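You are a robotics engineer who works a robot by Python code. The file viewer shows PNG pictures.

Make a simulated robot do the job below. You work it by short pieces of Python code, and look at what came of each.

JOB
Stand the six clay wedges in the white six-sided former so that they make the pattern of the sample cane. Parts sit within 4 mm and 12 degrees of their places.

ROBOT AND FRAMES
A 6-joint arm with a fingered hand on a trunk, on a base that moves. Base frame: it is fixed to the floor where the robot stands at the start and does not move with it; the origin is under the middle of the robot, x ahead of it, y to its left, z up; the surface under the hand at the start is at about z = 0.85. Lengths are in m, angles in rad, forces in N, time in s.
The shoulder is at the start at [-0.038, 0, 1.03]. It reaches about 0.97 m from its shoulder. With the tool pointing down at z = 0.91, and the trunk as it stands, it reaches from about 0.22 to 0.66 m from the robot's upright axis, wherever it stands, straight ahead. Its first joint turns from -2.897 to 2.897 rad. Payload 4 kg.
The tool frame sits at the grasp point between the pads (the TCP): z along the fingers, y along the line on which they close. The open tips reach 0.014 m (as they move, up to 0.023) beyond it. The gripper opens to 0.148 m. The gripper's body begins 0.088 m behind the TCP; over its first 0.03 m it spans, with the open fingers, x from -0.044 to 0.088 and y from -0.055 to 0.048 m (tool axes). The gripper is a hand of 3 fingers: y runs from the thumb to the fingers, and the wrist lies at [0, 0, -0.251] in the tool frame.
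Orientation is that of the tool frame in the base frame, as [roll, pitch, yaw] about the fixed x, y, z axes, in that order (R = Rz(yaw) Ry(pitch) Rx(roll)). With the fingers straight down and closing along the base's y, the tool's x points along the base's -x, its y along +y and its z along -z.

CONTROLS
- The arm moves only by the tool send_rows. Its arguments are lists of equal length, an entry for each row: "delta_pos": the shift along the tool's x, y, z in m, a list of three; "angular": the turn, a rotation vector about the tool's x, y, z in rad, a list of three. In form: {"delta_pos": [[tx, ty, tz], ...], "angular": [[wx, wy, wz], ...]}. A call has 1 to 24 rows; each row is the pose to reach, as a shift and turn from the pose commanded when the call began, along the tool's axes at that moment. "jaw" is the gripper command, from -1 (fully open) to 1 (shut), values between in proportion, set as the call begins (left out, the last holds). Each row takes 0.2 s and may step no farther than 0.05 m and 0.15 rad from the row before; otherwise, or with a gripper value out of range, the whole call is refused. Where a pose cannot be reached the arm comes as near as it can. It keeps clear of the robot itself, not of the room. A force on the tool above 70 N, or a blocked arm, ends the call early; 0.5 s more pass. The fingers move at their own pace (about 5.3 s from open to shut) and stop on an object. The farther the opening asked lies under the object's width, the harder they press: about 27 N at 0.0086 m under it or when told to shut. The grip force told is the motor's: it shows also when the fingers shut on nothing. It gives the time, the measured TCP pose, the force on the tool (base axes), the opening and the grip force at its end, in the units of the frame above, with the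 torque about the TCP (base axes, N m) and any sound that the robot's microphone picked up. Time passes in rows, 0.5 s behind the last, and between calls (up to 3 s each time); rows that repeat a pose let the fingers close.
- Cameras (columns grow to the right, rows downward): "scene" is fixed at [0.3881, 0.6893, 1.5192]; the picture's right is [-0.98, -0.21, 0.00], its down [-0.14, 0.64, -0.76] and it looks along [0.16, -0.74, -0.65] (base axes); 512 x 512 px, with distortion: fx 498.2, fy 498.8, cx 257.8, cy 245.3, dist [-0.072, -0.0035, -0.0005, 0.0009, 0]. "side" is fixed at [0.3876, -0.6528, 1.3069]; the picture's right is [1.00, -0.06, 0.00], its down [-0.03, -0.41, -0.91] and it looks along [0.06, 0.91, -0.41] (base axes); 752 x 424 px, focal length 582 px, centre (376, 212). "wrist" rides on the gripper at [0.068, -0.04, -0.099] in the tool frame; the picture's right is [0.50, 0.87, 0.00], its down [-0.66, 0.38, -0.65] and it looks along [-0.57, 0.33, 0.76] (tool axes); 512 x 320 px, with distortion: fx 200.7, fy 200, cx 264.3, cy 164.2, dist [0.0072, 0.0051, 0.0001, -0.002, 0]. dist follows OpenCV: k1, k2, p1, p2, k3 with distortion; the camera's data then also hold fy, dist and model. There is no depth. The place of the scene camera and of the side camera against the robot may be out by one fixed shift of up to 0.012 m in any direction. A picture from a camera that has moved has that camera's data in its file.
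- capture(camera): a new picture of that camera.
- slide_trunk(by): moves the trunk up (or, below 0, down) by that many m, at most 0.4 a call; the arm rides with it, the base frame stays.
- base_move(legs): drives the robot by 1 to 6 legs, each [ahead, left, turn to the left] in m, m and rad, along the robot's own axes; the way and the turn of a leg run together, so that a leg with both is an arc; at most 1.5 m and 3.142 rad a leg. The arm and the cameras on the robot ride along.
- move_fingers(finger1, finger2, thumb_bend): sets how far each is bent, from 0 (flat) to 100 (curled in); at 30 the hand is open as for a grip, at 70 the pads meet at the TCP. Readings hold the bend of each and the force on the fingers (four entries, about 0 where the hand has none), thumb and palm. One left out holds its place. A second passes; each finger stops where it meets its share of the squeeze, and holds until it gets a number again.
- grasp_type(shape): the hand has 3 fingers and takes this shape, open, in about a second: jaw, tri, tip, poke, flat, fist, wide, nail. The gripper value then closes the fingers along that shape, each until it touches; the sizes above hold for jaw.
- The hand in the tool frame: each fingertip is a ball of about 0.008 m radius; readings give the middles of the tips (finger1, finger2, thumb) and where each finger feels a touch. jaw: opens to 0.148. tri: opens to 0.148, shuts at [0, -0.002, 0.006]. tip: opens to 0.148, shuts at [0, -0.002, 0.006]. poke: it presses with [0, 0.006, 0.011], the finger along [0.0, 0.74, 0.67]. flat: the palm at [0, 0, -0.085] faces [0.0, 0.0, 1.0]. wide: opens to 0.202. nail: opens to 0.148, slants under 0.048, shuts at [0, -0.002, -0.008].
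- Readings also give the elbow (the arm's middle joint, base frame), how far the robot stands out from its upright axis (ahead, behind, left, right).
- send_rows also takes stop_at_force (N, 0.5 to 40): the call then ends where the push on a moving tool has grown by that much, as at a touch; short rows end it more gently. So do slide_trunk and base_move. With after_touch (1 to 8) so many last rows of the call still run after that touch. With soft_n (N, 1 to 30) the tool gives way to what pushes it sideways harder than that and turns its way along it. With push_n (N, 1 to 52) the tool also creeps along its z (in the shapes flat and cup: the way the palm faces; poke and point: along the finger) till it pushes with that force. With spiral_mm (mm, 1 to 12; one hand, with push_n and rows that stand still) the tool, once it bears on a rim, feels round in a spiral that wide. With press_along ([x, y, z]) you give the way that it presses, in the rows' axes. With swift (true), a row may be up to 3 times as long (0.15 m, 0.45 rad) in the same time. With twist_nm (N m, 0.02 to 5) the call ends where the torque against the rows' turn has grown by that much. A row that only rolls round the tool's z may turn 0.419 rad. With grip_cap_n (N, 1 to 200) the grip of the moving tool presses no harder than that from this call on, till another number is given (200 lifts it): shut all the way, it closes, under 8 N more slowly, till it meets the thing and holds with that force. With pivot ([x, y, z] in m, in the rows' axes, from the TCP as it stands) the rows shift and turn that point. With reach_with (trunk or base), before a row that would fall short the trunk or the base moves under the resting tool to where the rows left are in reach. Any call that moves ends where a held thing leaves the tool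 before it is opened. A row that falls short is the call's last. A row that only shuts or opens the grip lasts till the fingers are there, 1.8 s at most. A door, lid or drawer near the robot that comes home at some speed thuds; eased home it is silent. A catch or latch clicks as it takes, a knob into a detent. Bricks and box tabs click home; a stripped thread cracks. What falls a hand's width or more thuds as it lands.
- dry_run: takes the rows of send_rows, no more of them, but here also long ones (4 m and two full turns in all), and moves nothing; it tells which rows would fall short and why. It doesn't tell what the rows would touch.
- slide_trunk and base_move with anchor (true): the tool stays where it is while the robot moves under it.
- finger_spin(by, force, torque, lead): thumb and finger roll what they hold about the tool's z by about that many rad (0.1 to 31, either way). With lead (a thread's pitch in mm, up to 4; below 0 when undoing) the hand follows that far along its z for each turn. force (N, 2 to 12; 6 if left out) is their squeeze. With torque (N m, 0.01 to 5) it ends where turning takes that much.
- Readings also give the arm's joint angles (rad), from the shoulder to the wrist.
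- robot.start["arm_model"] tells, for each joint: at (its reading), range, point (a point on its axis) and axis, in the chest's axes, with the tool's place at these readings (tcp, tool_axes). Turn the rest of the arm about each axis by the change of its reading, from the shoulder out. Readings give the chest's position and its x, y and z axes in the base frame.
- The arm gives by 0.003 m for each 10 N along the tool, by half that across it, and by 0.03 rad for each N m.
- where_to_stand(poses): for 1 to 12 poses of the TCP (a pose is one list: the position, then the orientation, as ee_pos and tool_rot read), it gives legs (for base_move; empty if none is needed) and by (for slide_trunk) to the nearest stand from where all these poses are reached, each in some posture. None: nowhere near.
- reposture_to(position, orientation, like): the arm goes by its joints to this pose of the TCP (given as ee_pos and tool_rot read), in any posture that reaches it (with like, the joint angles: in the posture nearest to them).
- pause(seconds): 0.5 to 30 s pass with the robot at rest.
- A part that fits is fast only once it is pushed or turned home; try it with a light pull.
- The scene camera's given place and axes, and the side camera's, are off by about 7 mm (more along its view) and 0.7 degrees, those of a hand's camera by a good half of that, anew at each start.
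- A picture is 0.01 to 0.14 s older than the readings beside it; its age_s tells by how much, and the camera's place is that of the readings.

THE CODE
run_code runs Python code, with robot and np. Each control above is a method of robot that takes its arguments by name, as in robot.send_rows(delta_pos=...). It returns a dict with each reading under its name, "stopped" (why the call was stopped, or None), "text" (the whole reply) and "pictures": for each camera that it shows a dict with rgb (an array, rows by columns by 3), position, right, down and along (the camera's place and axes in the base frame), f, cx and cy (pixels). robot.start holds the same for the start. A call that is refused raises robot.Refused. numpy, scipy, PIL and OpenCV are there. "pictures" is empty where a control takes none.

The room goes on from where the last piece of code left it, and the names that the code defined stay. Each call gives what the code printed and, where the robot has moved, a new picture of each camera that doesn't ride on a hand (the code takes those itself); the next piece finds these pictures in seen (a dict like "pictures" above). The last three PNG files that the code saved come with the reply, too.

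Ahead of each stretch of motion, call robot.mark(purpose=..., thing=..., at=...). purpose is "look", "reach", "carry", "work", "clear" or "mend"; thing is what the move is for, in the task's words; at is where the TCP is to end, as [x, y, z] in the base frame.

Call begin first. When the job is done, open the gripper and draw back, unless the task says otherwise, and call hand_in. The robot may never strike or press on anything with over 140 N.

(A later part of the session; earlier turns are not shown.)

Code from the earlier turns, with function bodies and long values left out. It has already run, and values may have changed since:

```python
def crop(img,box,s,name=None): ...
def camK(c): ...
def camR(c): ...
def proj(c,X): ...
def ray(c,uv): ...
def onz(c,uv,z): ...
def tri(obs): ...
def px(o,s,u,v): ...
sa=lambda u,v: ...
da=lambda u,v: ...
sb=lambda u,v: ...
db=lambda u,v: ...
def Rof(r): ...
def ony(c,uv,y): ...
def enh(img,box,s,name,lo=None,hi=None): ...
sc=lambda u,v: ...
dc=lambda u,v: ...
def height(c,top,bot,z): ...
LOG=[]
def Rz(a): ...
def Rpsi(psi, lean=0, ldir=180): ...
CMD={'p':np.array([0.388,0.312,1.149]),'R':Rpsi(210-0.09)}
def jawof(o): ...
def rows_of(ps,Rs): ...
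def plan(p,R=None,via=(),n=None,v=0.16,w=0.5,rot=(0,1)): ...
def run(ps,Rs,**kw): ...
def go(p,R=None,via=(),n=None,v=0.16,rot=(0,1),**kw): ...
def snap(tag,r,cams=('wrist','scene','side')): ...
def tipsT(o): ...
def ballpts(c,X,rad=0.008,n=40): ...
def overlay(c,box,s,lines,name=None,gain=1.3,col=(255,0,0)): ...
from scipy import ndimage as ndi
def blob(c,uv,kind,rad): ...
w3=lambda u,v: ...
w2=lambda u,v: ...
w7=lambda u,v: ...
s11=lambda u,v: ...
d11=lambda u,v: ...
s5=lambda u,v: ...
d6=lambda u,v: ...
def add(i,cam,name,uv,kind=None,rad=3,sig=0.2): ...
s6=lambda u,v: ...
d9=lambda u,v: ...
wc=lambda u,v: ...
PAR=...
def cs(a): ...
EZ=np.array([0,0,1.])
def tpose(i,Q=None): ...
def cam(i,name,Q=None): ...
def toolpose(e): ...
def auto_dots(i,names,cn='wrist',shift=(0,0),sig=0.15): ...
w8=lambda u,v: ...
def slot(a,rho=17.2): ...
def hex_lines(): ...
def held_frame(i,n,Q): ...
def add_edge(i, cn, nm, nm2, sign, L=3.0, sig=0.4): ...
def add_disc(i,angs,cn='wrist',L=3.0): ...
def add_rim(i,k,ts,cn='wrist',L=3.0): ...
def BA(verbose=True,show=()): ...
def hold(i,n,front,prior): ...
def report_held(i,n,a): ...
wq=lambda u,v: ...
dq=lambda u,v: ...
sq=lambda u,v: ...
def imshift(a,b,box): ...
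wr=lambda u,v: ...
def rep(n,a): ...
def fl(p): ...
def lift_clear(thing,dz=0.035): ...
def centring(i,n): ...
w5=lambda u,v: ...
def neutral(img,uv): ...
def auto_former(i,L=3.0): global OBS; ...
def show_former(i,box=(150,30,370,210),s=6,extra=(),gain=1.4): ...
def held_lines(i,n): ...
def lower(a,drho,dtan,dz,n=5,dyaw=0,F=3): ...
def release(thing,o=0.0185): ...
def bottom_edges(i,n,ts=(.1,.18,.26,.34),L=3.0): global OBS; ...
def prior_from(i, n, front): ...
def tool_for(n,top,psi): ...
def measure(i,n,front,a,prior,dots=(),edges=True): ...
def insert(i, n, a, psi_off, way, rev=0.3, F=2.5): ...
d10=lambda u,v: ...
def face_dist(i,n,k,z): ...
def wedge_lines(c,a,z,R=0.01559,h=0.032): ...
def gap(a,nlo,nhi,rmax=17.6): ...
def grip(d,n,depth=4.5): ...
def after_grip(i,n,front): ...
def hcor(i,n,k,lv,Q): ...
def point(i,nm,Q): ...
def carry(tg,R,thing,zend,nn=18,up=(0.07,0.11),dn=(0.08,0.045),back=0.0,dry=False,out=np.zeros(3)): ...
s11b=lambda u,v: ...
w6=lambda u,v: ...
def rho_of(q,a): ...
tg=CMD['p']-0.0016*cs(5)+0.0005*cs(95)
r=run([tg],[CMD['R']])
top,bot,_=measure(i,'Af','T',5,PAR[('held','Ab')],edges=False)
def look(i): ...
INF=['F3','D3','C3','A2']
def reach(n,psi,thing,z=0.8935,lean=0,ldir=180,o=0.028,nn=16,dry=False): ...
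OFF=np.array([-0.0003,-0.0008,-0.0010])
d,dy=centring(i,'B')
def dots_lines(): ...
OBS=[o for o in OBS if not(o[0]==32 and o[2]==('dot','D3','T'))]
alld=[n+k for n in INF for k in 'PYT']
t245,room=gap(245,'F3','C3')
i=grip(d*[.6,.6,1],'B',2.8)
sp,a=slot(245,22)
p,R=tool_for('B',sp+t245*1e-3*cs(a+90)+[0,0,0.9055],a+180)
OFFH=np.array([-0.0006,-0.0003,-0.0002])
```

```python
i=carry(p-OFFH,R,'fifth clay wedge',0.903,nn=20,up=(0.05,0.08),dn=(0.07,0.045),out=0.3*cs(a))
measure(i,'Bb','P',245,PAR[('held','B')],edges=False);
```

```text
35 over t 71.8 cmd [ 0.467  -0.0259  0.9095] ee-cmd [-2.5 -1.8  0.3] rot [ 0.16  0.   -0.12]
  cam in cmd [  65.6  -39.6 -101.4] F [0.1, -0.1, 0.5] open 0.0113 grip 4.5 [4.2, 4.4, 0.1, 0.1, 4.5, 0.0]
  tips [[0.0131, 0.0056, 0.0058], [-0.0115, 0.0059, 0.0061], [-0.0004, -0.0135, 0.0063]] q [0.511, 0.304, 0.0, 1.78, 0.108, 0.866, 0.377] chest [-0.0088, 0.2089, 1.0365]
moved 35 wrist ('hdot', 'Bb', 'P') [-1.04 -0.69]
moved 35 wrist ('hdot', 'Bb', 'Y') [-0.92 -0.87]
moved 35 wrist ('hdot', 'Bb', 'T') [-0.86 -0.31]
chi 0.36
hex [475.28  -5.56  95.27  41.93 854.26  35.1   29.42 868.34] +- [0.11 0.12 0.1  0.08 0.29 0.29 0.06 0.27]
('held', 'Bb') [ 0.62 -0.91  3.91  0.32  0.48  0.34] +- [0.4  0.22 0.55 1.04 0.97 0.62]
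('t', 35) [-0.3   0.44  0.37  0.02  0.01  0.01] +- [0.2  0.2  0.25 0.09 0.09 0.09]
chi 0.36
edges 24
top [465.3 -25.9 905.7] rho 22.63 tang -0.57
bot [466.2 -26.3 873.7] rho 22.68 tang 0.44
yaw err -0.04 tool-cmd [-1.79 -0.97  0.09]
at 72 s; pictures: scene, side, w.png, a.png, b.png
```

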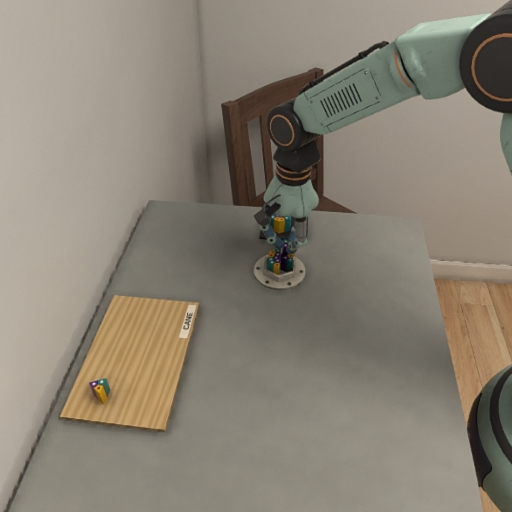

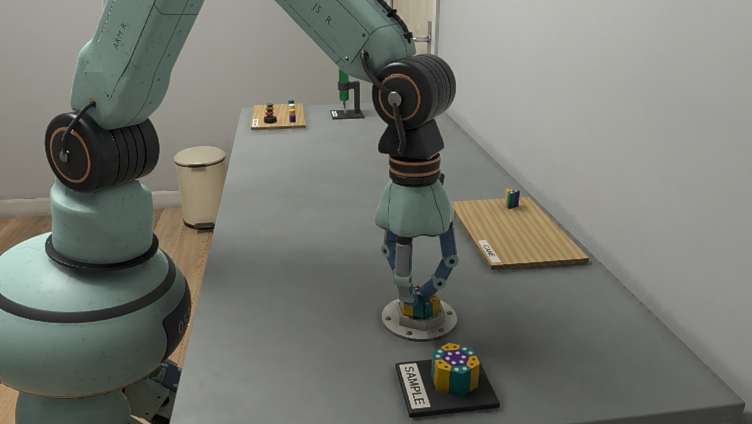

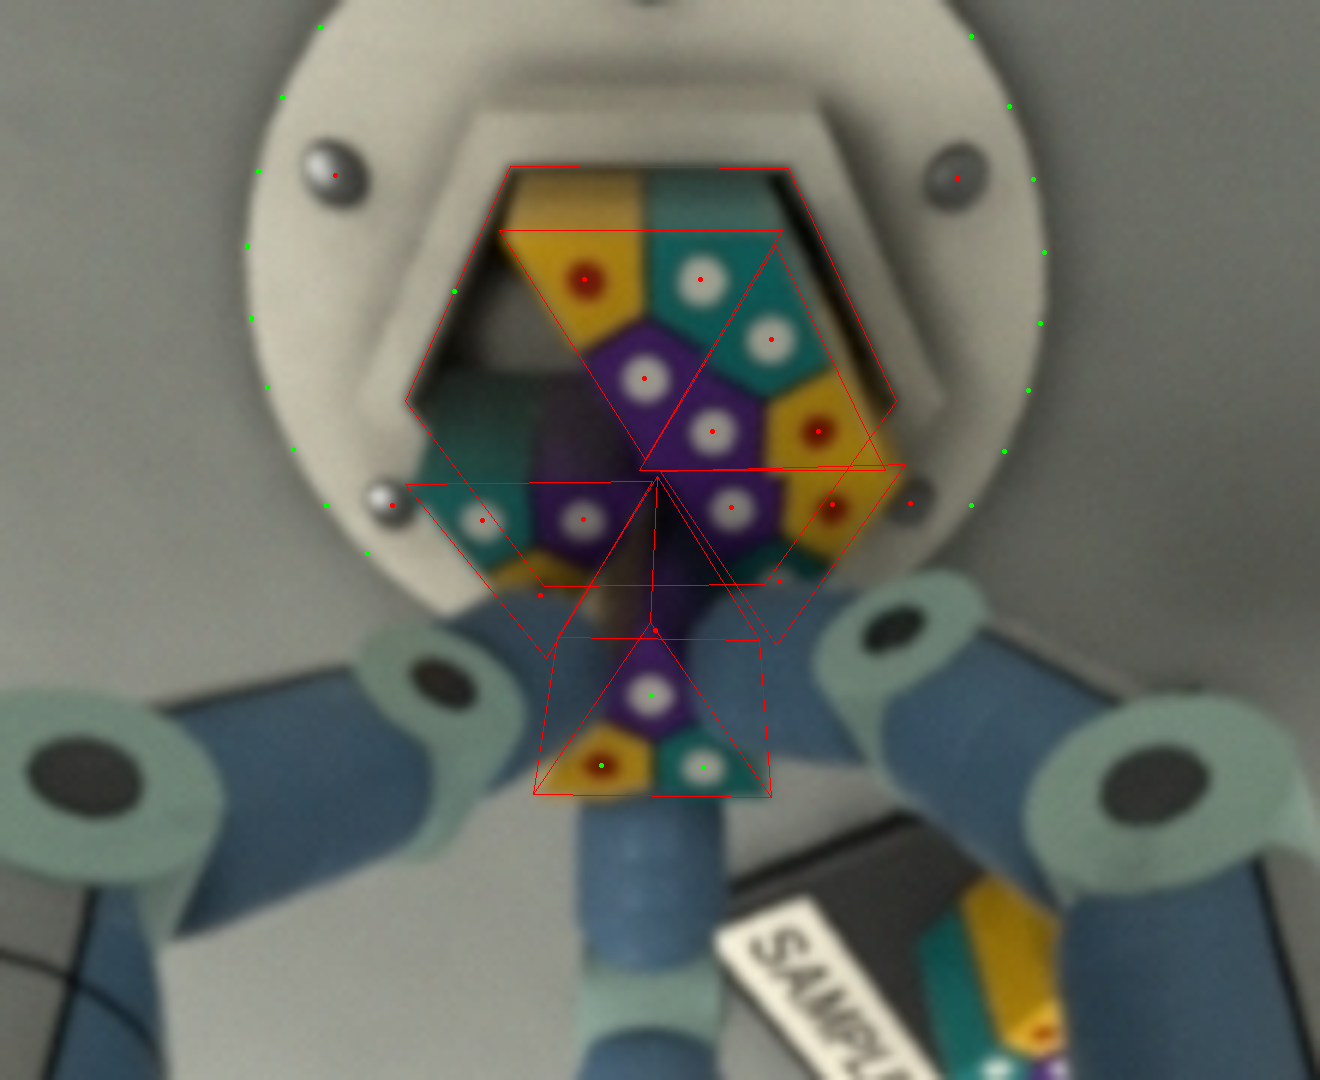

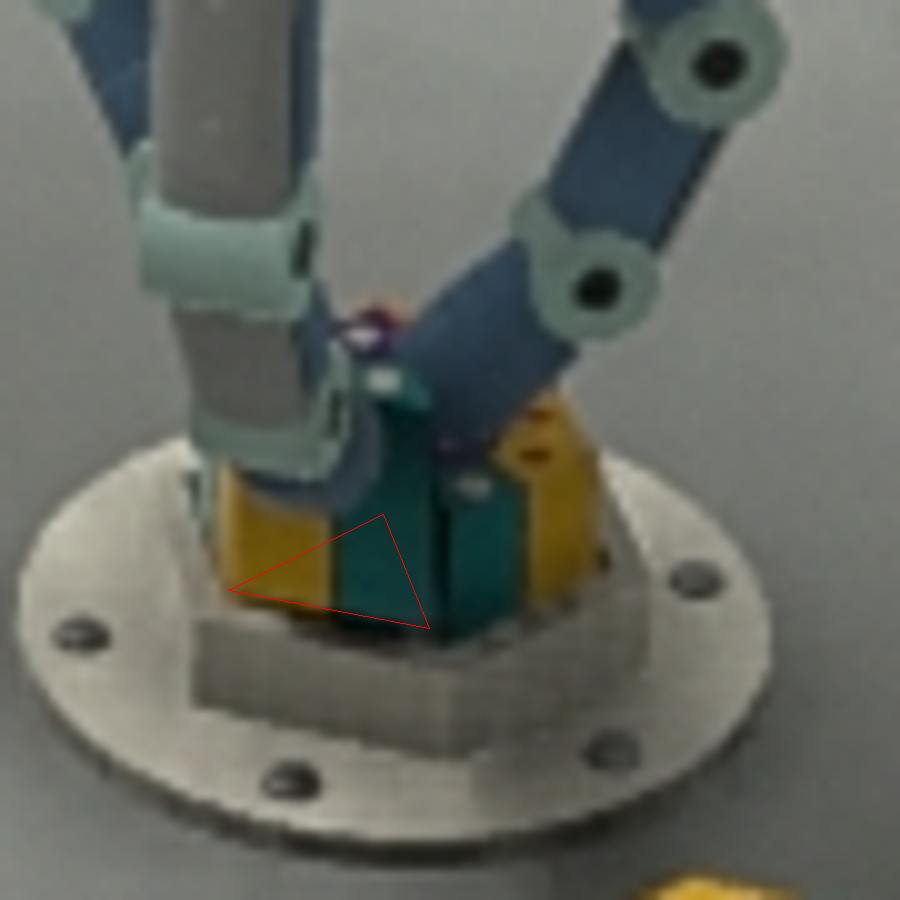

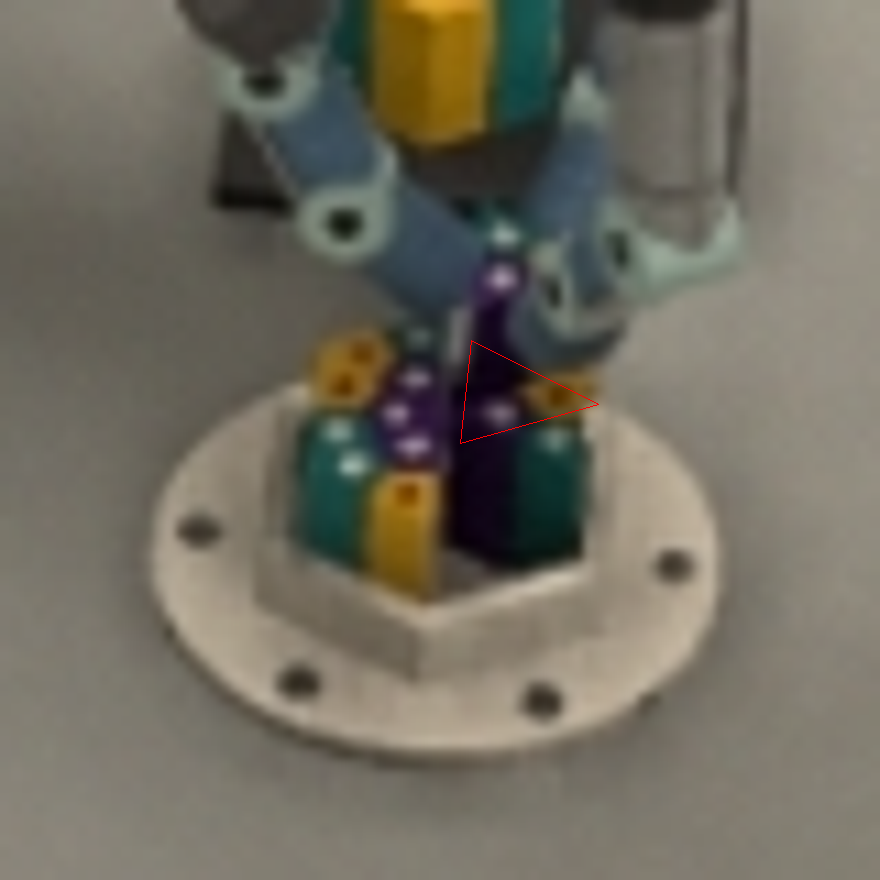

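```python
i=35
auto_dots(i,['D3P','D3Y','D3T','A2P','A2Y','A2T','C3P','C3Y','F3P','F3T'])
def hdots(i,n,cn,ks):
    c=cam(i,cn)
    for k in ks: add(i,cn,('hdot',n,k),proj(c,point(i,('hdot',n,k),PAR))[0],'r' if k=='Y' else 'w',2.8,0.22)
hdots(i,'Bb','side','PT'); hdots(i,'Bb','scene','PT')
def chan_edge(i,cn,nm,dirv,ch,sign,L=2.0,sig=0.25):
    c=cam(i,cn); X0=point(i,nm,PAR); a,b=proj(c,[X0,X0+dirv*1e-3]); t=(b-a)/np.linalg.norm(b-a); nn=np.array([-t[1],t[0]]); nn*=np.sign(nn[np.argmax(np.abs(nn))])
    G=c['rgb'].astype(float)@np.array(ch,float); s=np.arange(-L-2,L+2.01,0.05)
    Z=np.mean([ndi.map_coordinates(G,[a[1]+s*nn[1]+k*t[1],a[0]+s*nn[0]+k*t[0]],order=3) for k in np.arange(-2,2.1,.5)],0)
    g=ndi.gaussian_filter1d(Z,10,order=1)*sign; g[np.abs(s)>L]=-1e9; j=np.argmax(g); print(nm,round(s[j],2)); OBS.append((i,cn,nm,a+s[j]*nn,sig,nn))
_pt3=point
def point(i,nm,Q):
    if nm[0]=='hface': return (1-nm[4])*hcor(i,nm[1],nm[2],nm[5],Q)+nm[4]*hcor(i,nm[1],nm[3],nm[5],Q)
    return _pt3(i,nm,Q)
def side_face(i,n,bottom=True):
    for lv in (0.72,0.88): chan_edge(i,'side',('hface',n,'Y','T',0.5,lv),EZ,[1,0,0],-1)
    if bottom:
        for t in (.15,.35): chan_edge(i,'side',('hface',n,'Y','T',t,1),cs(335),[1,0,-1],-1,sig=0.35)
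        for t in (.65,.85): chan_edge(i,'side',('hface',n,'Y','T',t,1),cs(335),[-1,1,0],-1,sig=0.35)
side_face(i,'Bb')
BA(False,show=[('held','Bb'),'hex','zin']); report_held(i,'Bb',245); rep('F3',185); rep('D3',65); rep('C3',305); rep('A2',5); t245,room=gap(245,'F3','C3')
overlay(cam(i,'side'),(392,278,442,328),20,held_lines(i,'Bb'),'a.png',gain=1.7);
```

```text
moved 35 wrist ('dot', 'C3', 'Y') [0.1  0.83]
('hface', 'Bb', 'Y', 'T', 0.5, 0.72) 0.25
('hface', 'Bb', 'Y', 'T', 0.5, 0.88) 0.2
('hface', 'Bb', 'Y', 'T', 0.15, 1) 0.35
('hface', 'Bb', 'Y', 'T', 0.35, 1) 0.4
('hface', 'Bb', 'Y', 'T', 0.65, 1) 0.2
('hface', 'Bb', 'Y', 'T', 0.85, 1) -0.1
hex [475.28  -5.56  95.29  41.93 854.26  35.1   29.42 868.34] +- [0.11 0.12 0.1  0.08 0.28 0.29 0.05 0.26]
zin [885.85] +- [0.25]
('held', 'Bb') [ 0.63 -0.91  3.88 -0.53  0.28 -0.02] +- [0.16 0.12 0.27 0.63 0.61 0.5 ]
chi 0.36
top [465.3 -25.9 905.7] rho 22.61 tang -0.54
bot [466.4 -26.8 873.7] rho 22.99 tang 0.82
yaw err 0.34 tool-cmd [-1.77 -0.97  0.07]
F3 rho 16.55 tang 1.48 yaw 0.7
D3 rho 16.47 tang 0.73 yaw -0.0
C3 rho 16.53 tang 0.14 yaw -0.6
A2 rho 14.14 tang 0.44 yaw -0.1
slot 245 room 1.81 tang 0.81 rho touch neighbours 15.79 even 17.0
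at 72 s; pictures: a.png
```

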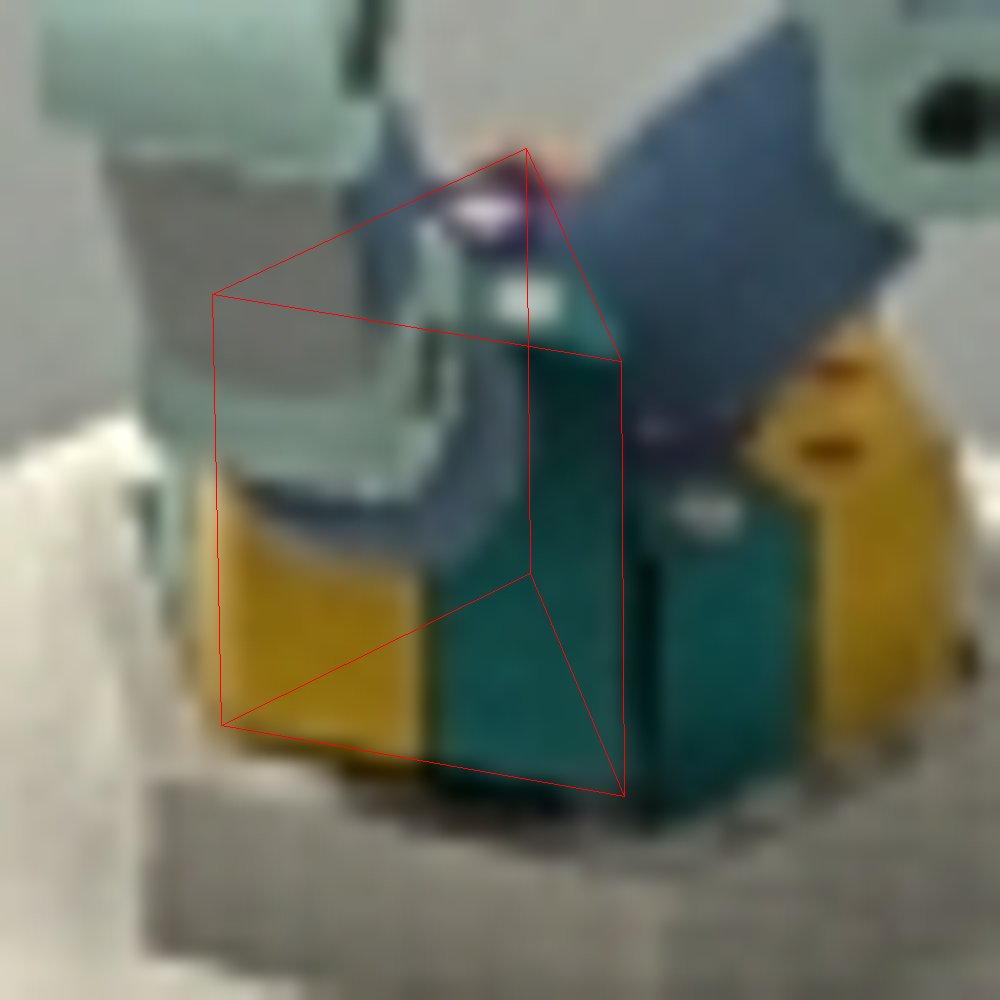

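```python
PAR[('held','Bb')][3:5]=[-0.2,0.2]
i=insert(35,'Bb',245,180,[(21.4,.4,905.2),(19.2,t245,904.6),(17.3,t245,903.9),(16.5,t245,902.9),(16.4,t245,901.4),(16.4,t245,900.1),(16.4,t245,899.5)],rev=0.3)
auto_former(i); hold(i,'Bc','P',PAR[('held','Bb')]); BA(False); auto_former(i,2); hdots(i,'Bc','side','PT'); hdots(i,'Bc','scene','PT'); side_face(i,'Bc',False)
BA(False,show=[('held','Bc')]); top,bot,_=report_held(i,'Bc',245); print(tpose(i)[0],LOG[i]['r'].get('touch')); show_former(i,extra=held_lines(i,'Bc')[:1])
overlay(cam(i,'side'),(392,278,442,328),20,held_lines(i,'Bc')[1:2]+hex_lines()[1:2],'a.png',gain=1.7);
```

```text
36 ins t 73.4 cmd [ 0.4706 -0.0211  0.9034] ee-cmd [-0.4 -1.1  1.1] rot [ 0.06 -0.15 -0.01]
  cam in cmd [  66.   -40.4 -100.3] F [0.2, 0.1, 0.3] open 0.0113 grip 4.9 [4.2, 4.3, 0.0, 0.0, 4.4, 0.1]
  tips [[0.0131, 0.0056, 0.0058], [-0.0115, 0.0059, 0.0061], [-0.0004, -0.0135, 0.0063]] q [0.501, 0.335, 0.0, 1.745, 0.113, 0.902, 0.391] chest [-0.0089, 0.2089, 1.0365]
chi 0.36
('hface', 'Bc', 'Y', 'T', 0.5, 0.72) -0.15
('hface', 'Bc', 'Y', 'T', 0.5, 0.88) -0.15
('held', 'Bc') [ 0.74 -1.    3.76 -0.58  0.25  0.11] +- [0.18 0.13 0.29 0.7  0.68 0.51]
chi 0.36
top [469.7 -20.7 899.6] rho 16.08 tang 1.26
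bot [469.9 -20.9 867.6] rho 16.19 tang 1.53
yaw err -0.17 tool-cmd [-0.91 -0.81 -0.01]
[ 0.4696899  -0.02194614  0.90338375] [[0.0072, 0.0037, 0.0058], [-0.0058, 0.0031, 0.0061], [-0.0003, -0.0078, 0.0058]]
at 73 s; pictures: scene, side, w.png, a.png
```

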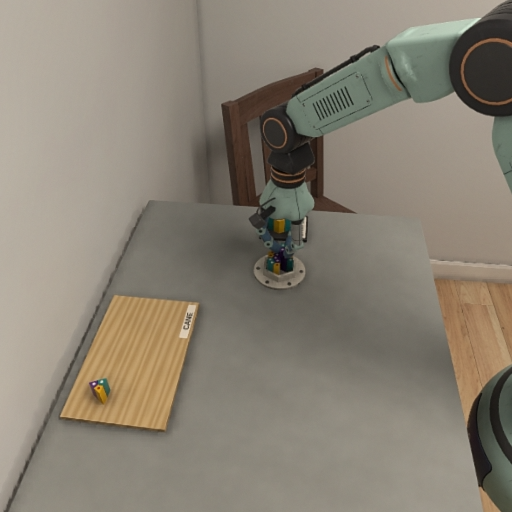

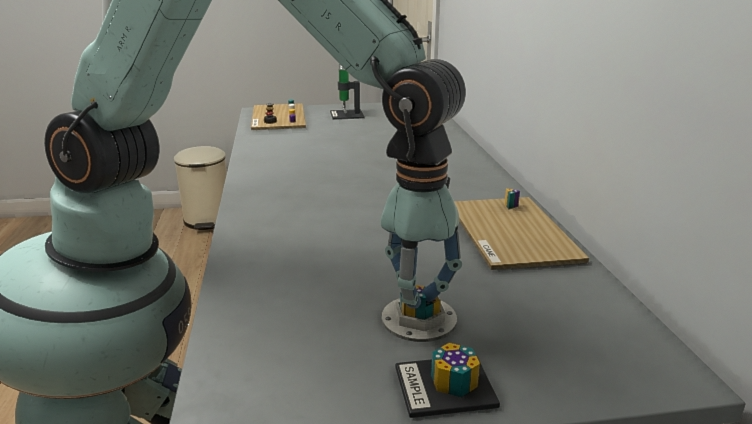

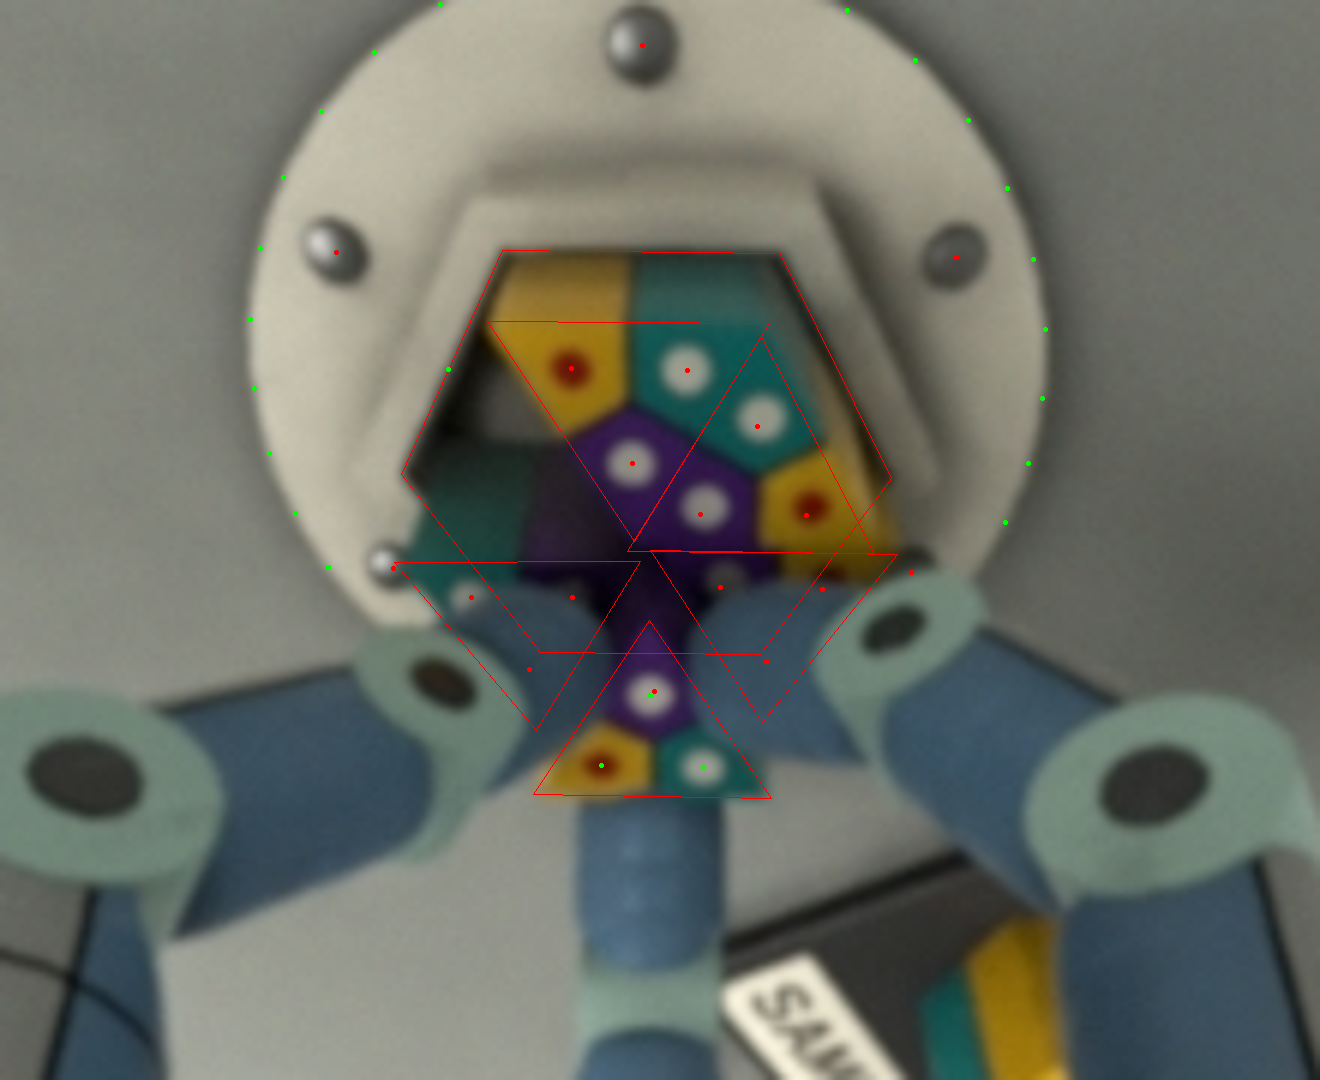

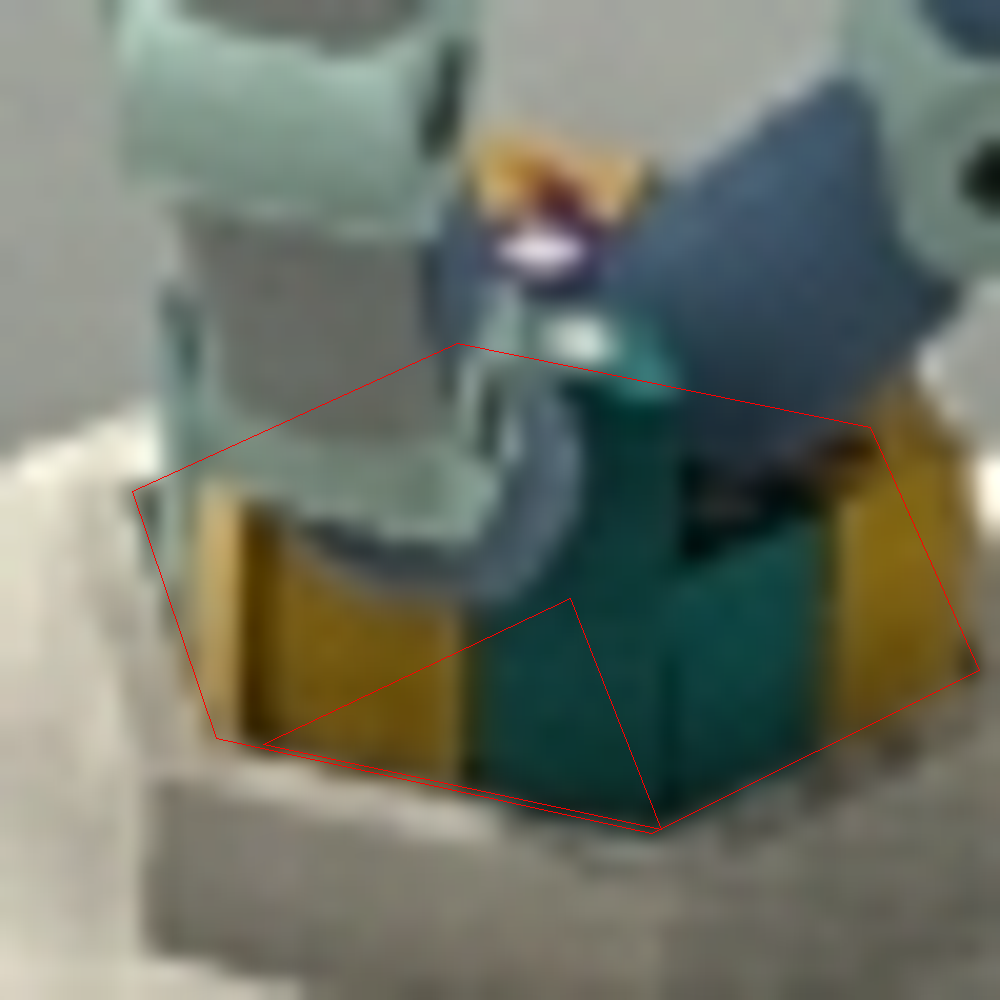

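```python
i=release('fifth clay wedge',o=0.020); look(i)
```

```text
37 rel t 74.5 cmd [ 0.4706 -0.0211  0.9034] ee-cmd [-0.4 -1.2  1.4] rot [ 0.06 -0.15 -0.01]
  cam in cmd [  66.1  -40.2 -100.5] F [-0.6, 0.2, -0.1] open 0.019 grip 0.1 [0.1, 0.0, 0.0, 0.1, 0.0, 0.0]
  tips [[0.016, 0.0091, 0.0059], [-0.0161, 0.0084, 0.0062], [-0.0001, -0.0193, 0.0058]] q [0.501, 0.335, 0.0, 1.745, 0.113, 0.902, 0.391] chest [-0.0089, 0.2089, 1.0365]
chi 0.36
at 75 s; pictures: scene, side, w.png, a.png, b.png
```

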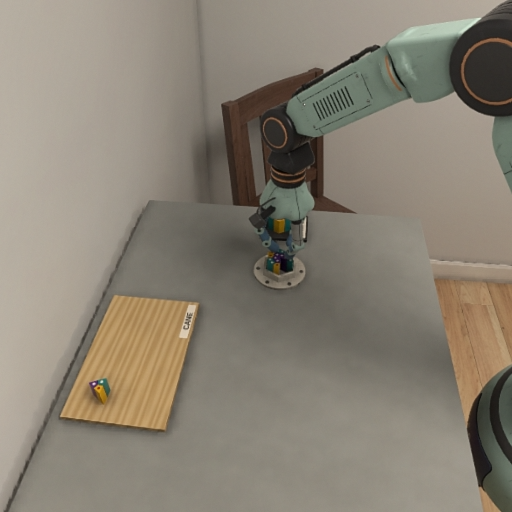

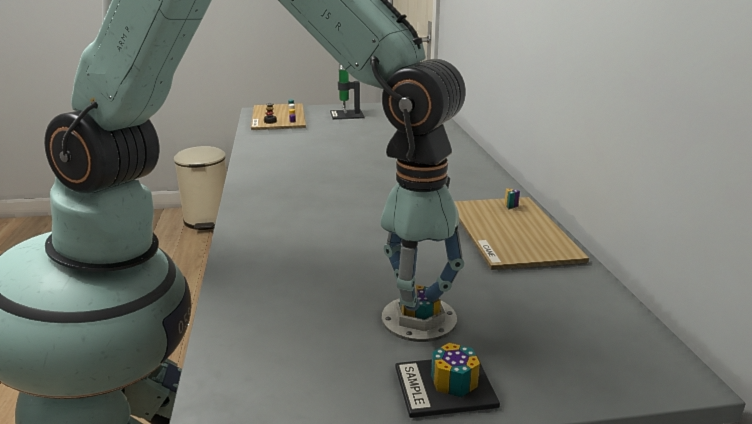

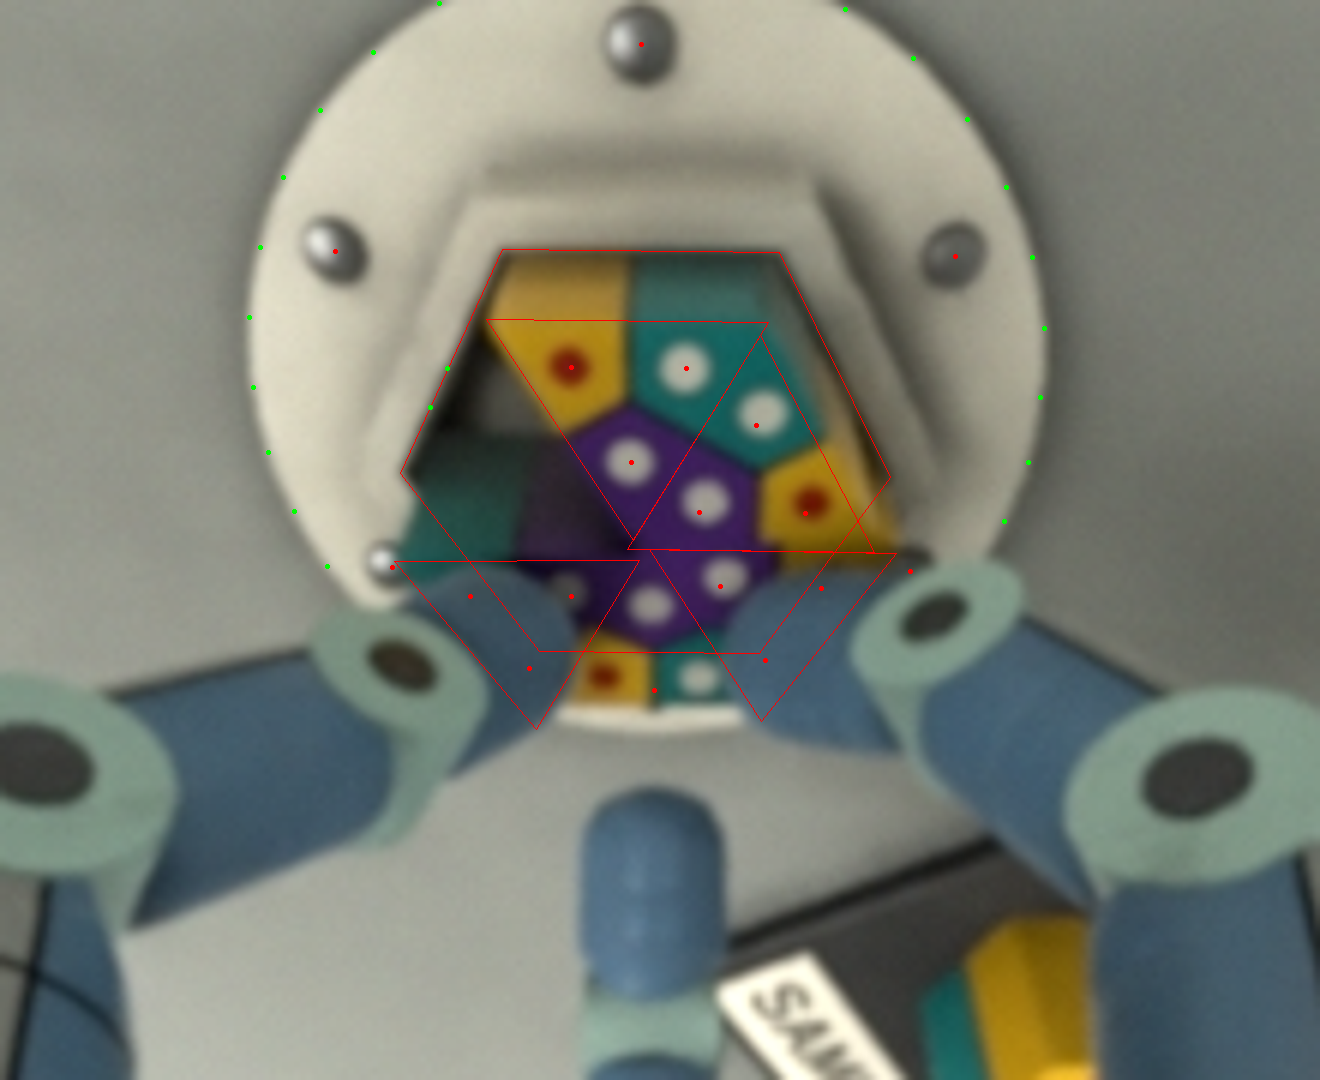

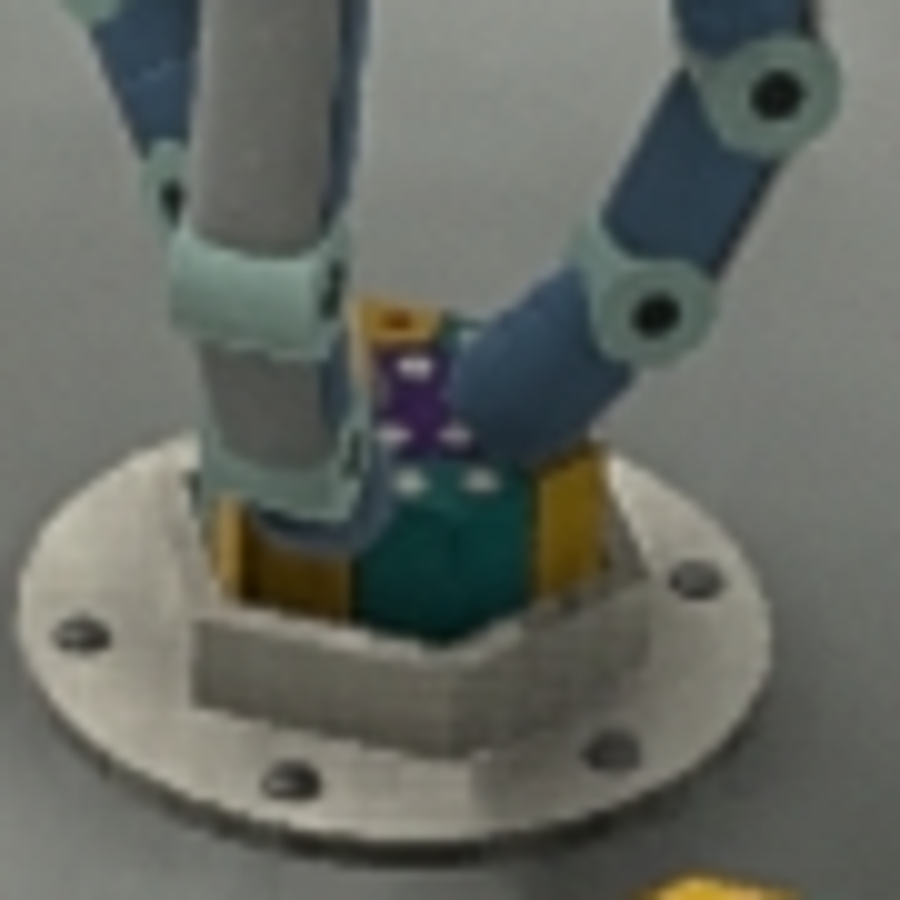

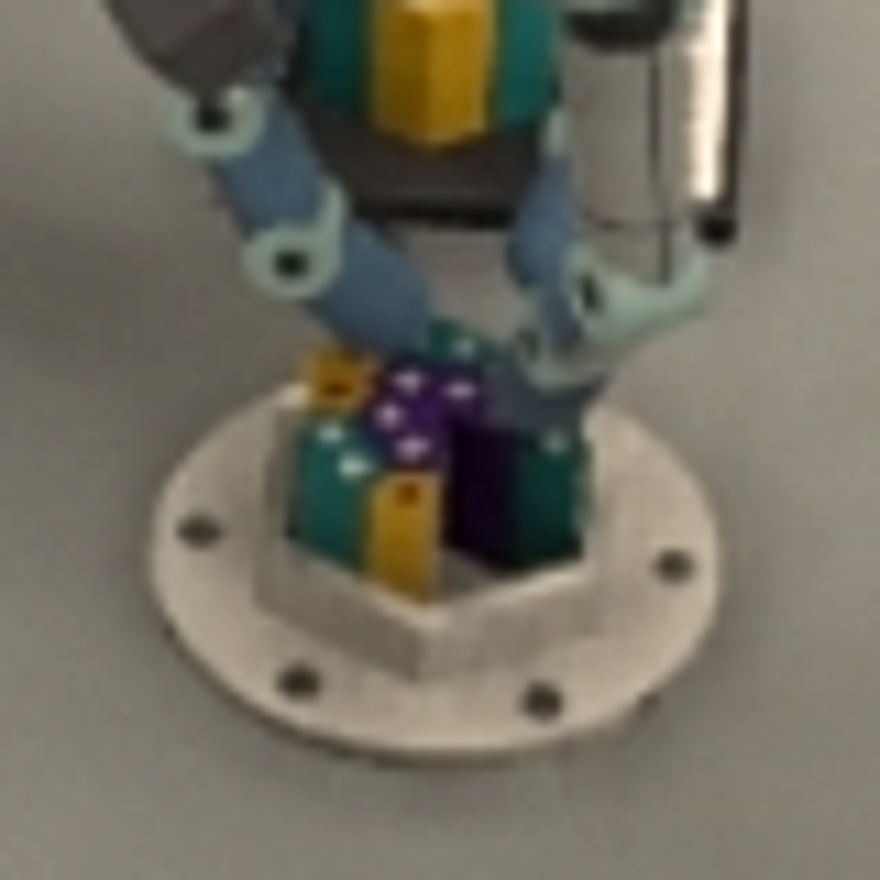

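```python
PAR[('w','B2')]=np.array([470.,-19.8,65.3]); PAR[('w','D4')]=PAR[('w','D3')]+0; PAR[('w','C4')]=PAR[('w','C3')]+[.7,.7,0]; PAR[('w','A3')]=PAR[('w','A2')]+[1.1,.7,0]; PAR[('w','F4')]=PAR[('w','F3')]+[-.3,.3,0]
INF=['F4','D4','C4','A3','B2']; SL={'F':185,'D':65,'C':305,'A':5,'B':245,'E':125}
auto_dots(37,['A3P','A3Y','A3T','D4P','D4Y','D4T','B2P','B2Y','B2T','C4P'])
e=reach('E',121,'sixth clay wedge',z=0.8950,nn=18,o=0.026)
if e:
    i=len(LOG)-1; alld=[n+k for n in INF for k in 'PYT']
    auto_dots(i,alld,'scene',sig=0.2); auto_dots(i,[x for x in alld if x[-1]!='Y'],'side',sig=0.2)
    d,dy=centring(i,'E')
    for n in INF: rep(n,SL[n[0]])
    t125,room=gap(125,'D4','F4')
    overlay(cam(i,'side'),(390,275,455,335),15,dots_lines(),'a.png');overlay(cam(i,'scene'),(252,235,308,291),16,dots_lines(),'b.png');
```

```text
moved 37 wrist ('dot', 'B2', 'P') [-0.09 -1.71]
moved 37 wrist ('dot', 'B2', 'Y') [-0.43 -1.55]
moved 37 wrist ('dot', 'B2', 'T') [-0.26 -1.37]
38 E_down t 78.6 cmd [0.6912 0.3316 0.896 ] ee-cmd [ 0.7 -0.3 -0.5] rot [-0.06 -0.04 -0.01]
  cam in cmd [ 68.9 -40.6 -99.4] F [-0.2, 0.3, 0.6] open 0.0243 grip 0.1 [0.0, 0.0, 0.1, 0.0, 0.0, 0.1]
  tips [[0.0175, 0.0108, 0.0064], [-0.018, 0.0102, 0.0058], [0.0, -0.0211, 0.0063]] q [-0.19, 0.833, 0.0, 0.806, -0.035, 1.319, 0.178] chest [-0.0088, 0.2089, 1.0365]
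moved 38 scene ('dot', 'F4', 'P') [-1.97 -4.29]
moved 38 scene ('dot', 'F4', 'Y') [0.65 6.41]
moved 38 scene ('dot', 'C4', 'P') [-0.73 -1.13]
moved 38 scene ('dot', 'C4', 'Y') [-5.93 -4.75]
moved 38 scene ('dot', 'C4', 'T') [1.07 0.7 ]
moved 38 scene ('dot', 'A3', 'P') [ 1.37 -1.1 ]
moved 38 scene ('dot', 'B2', 'P') [-0.8   0.02]
moved 38 scene ('dot', 'B2', 'T') [-1.86 -1.56]
('w', 'E') [690.91 330.8    1.21] +- [0.21 0.22 0.39]
('t', 38) [ 0.15  0.03  0.05 -0.   -0.   -0.  ] +- [0.25 0.31 0.39 0.09 0.09 0.09]
  out (38, 'scene', ('dot', 'F4', 'P')) [2.06 4.22]
  out (38, 'scene', ('dot', 'F4', 'Y')) [-0.26 -6.04]
  out (38, 'scene', ('dot', 'C4', 'P')) [0.5  1.11]
  out (38, 'scene', ('dot', 'C4', 'Y')) [5.76 4.67]
  out (38, 'scene', ('dot', 'C4', 'T')) [-1.19 -0.72]
  out (38, 'scene', ('dot', 'A3', 'P')) [-1.44  1.1 ]
  out (38, 'scene', ('dot', 'B2', 'T')) [1.57 1.84]
chi 1.26
wedge top - tips centre [-0.33 -0.24  2.94] yaw 0.1 tool-cmd [ 0.   -0.55 -0.86]
F4 rho 16.98 tang 0.46 yaw -6.1
D4 rho 16.51 tang 0.82 yaw -0.1
C4 rho 16.49 tang 1.40 yaw -1.7
A3 rho 15.40 tang 1.15 yaw -0.2
B2 rho 13.94 tang 1.10 yaw -0.8
slot 125 room 2.86 tang 0.77 rho touch neighbours 14.74 even 16.65
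at 79 s; pictures: scene, side, w.png, a.png, b.png
```

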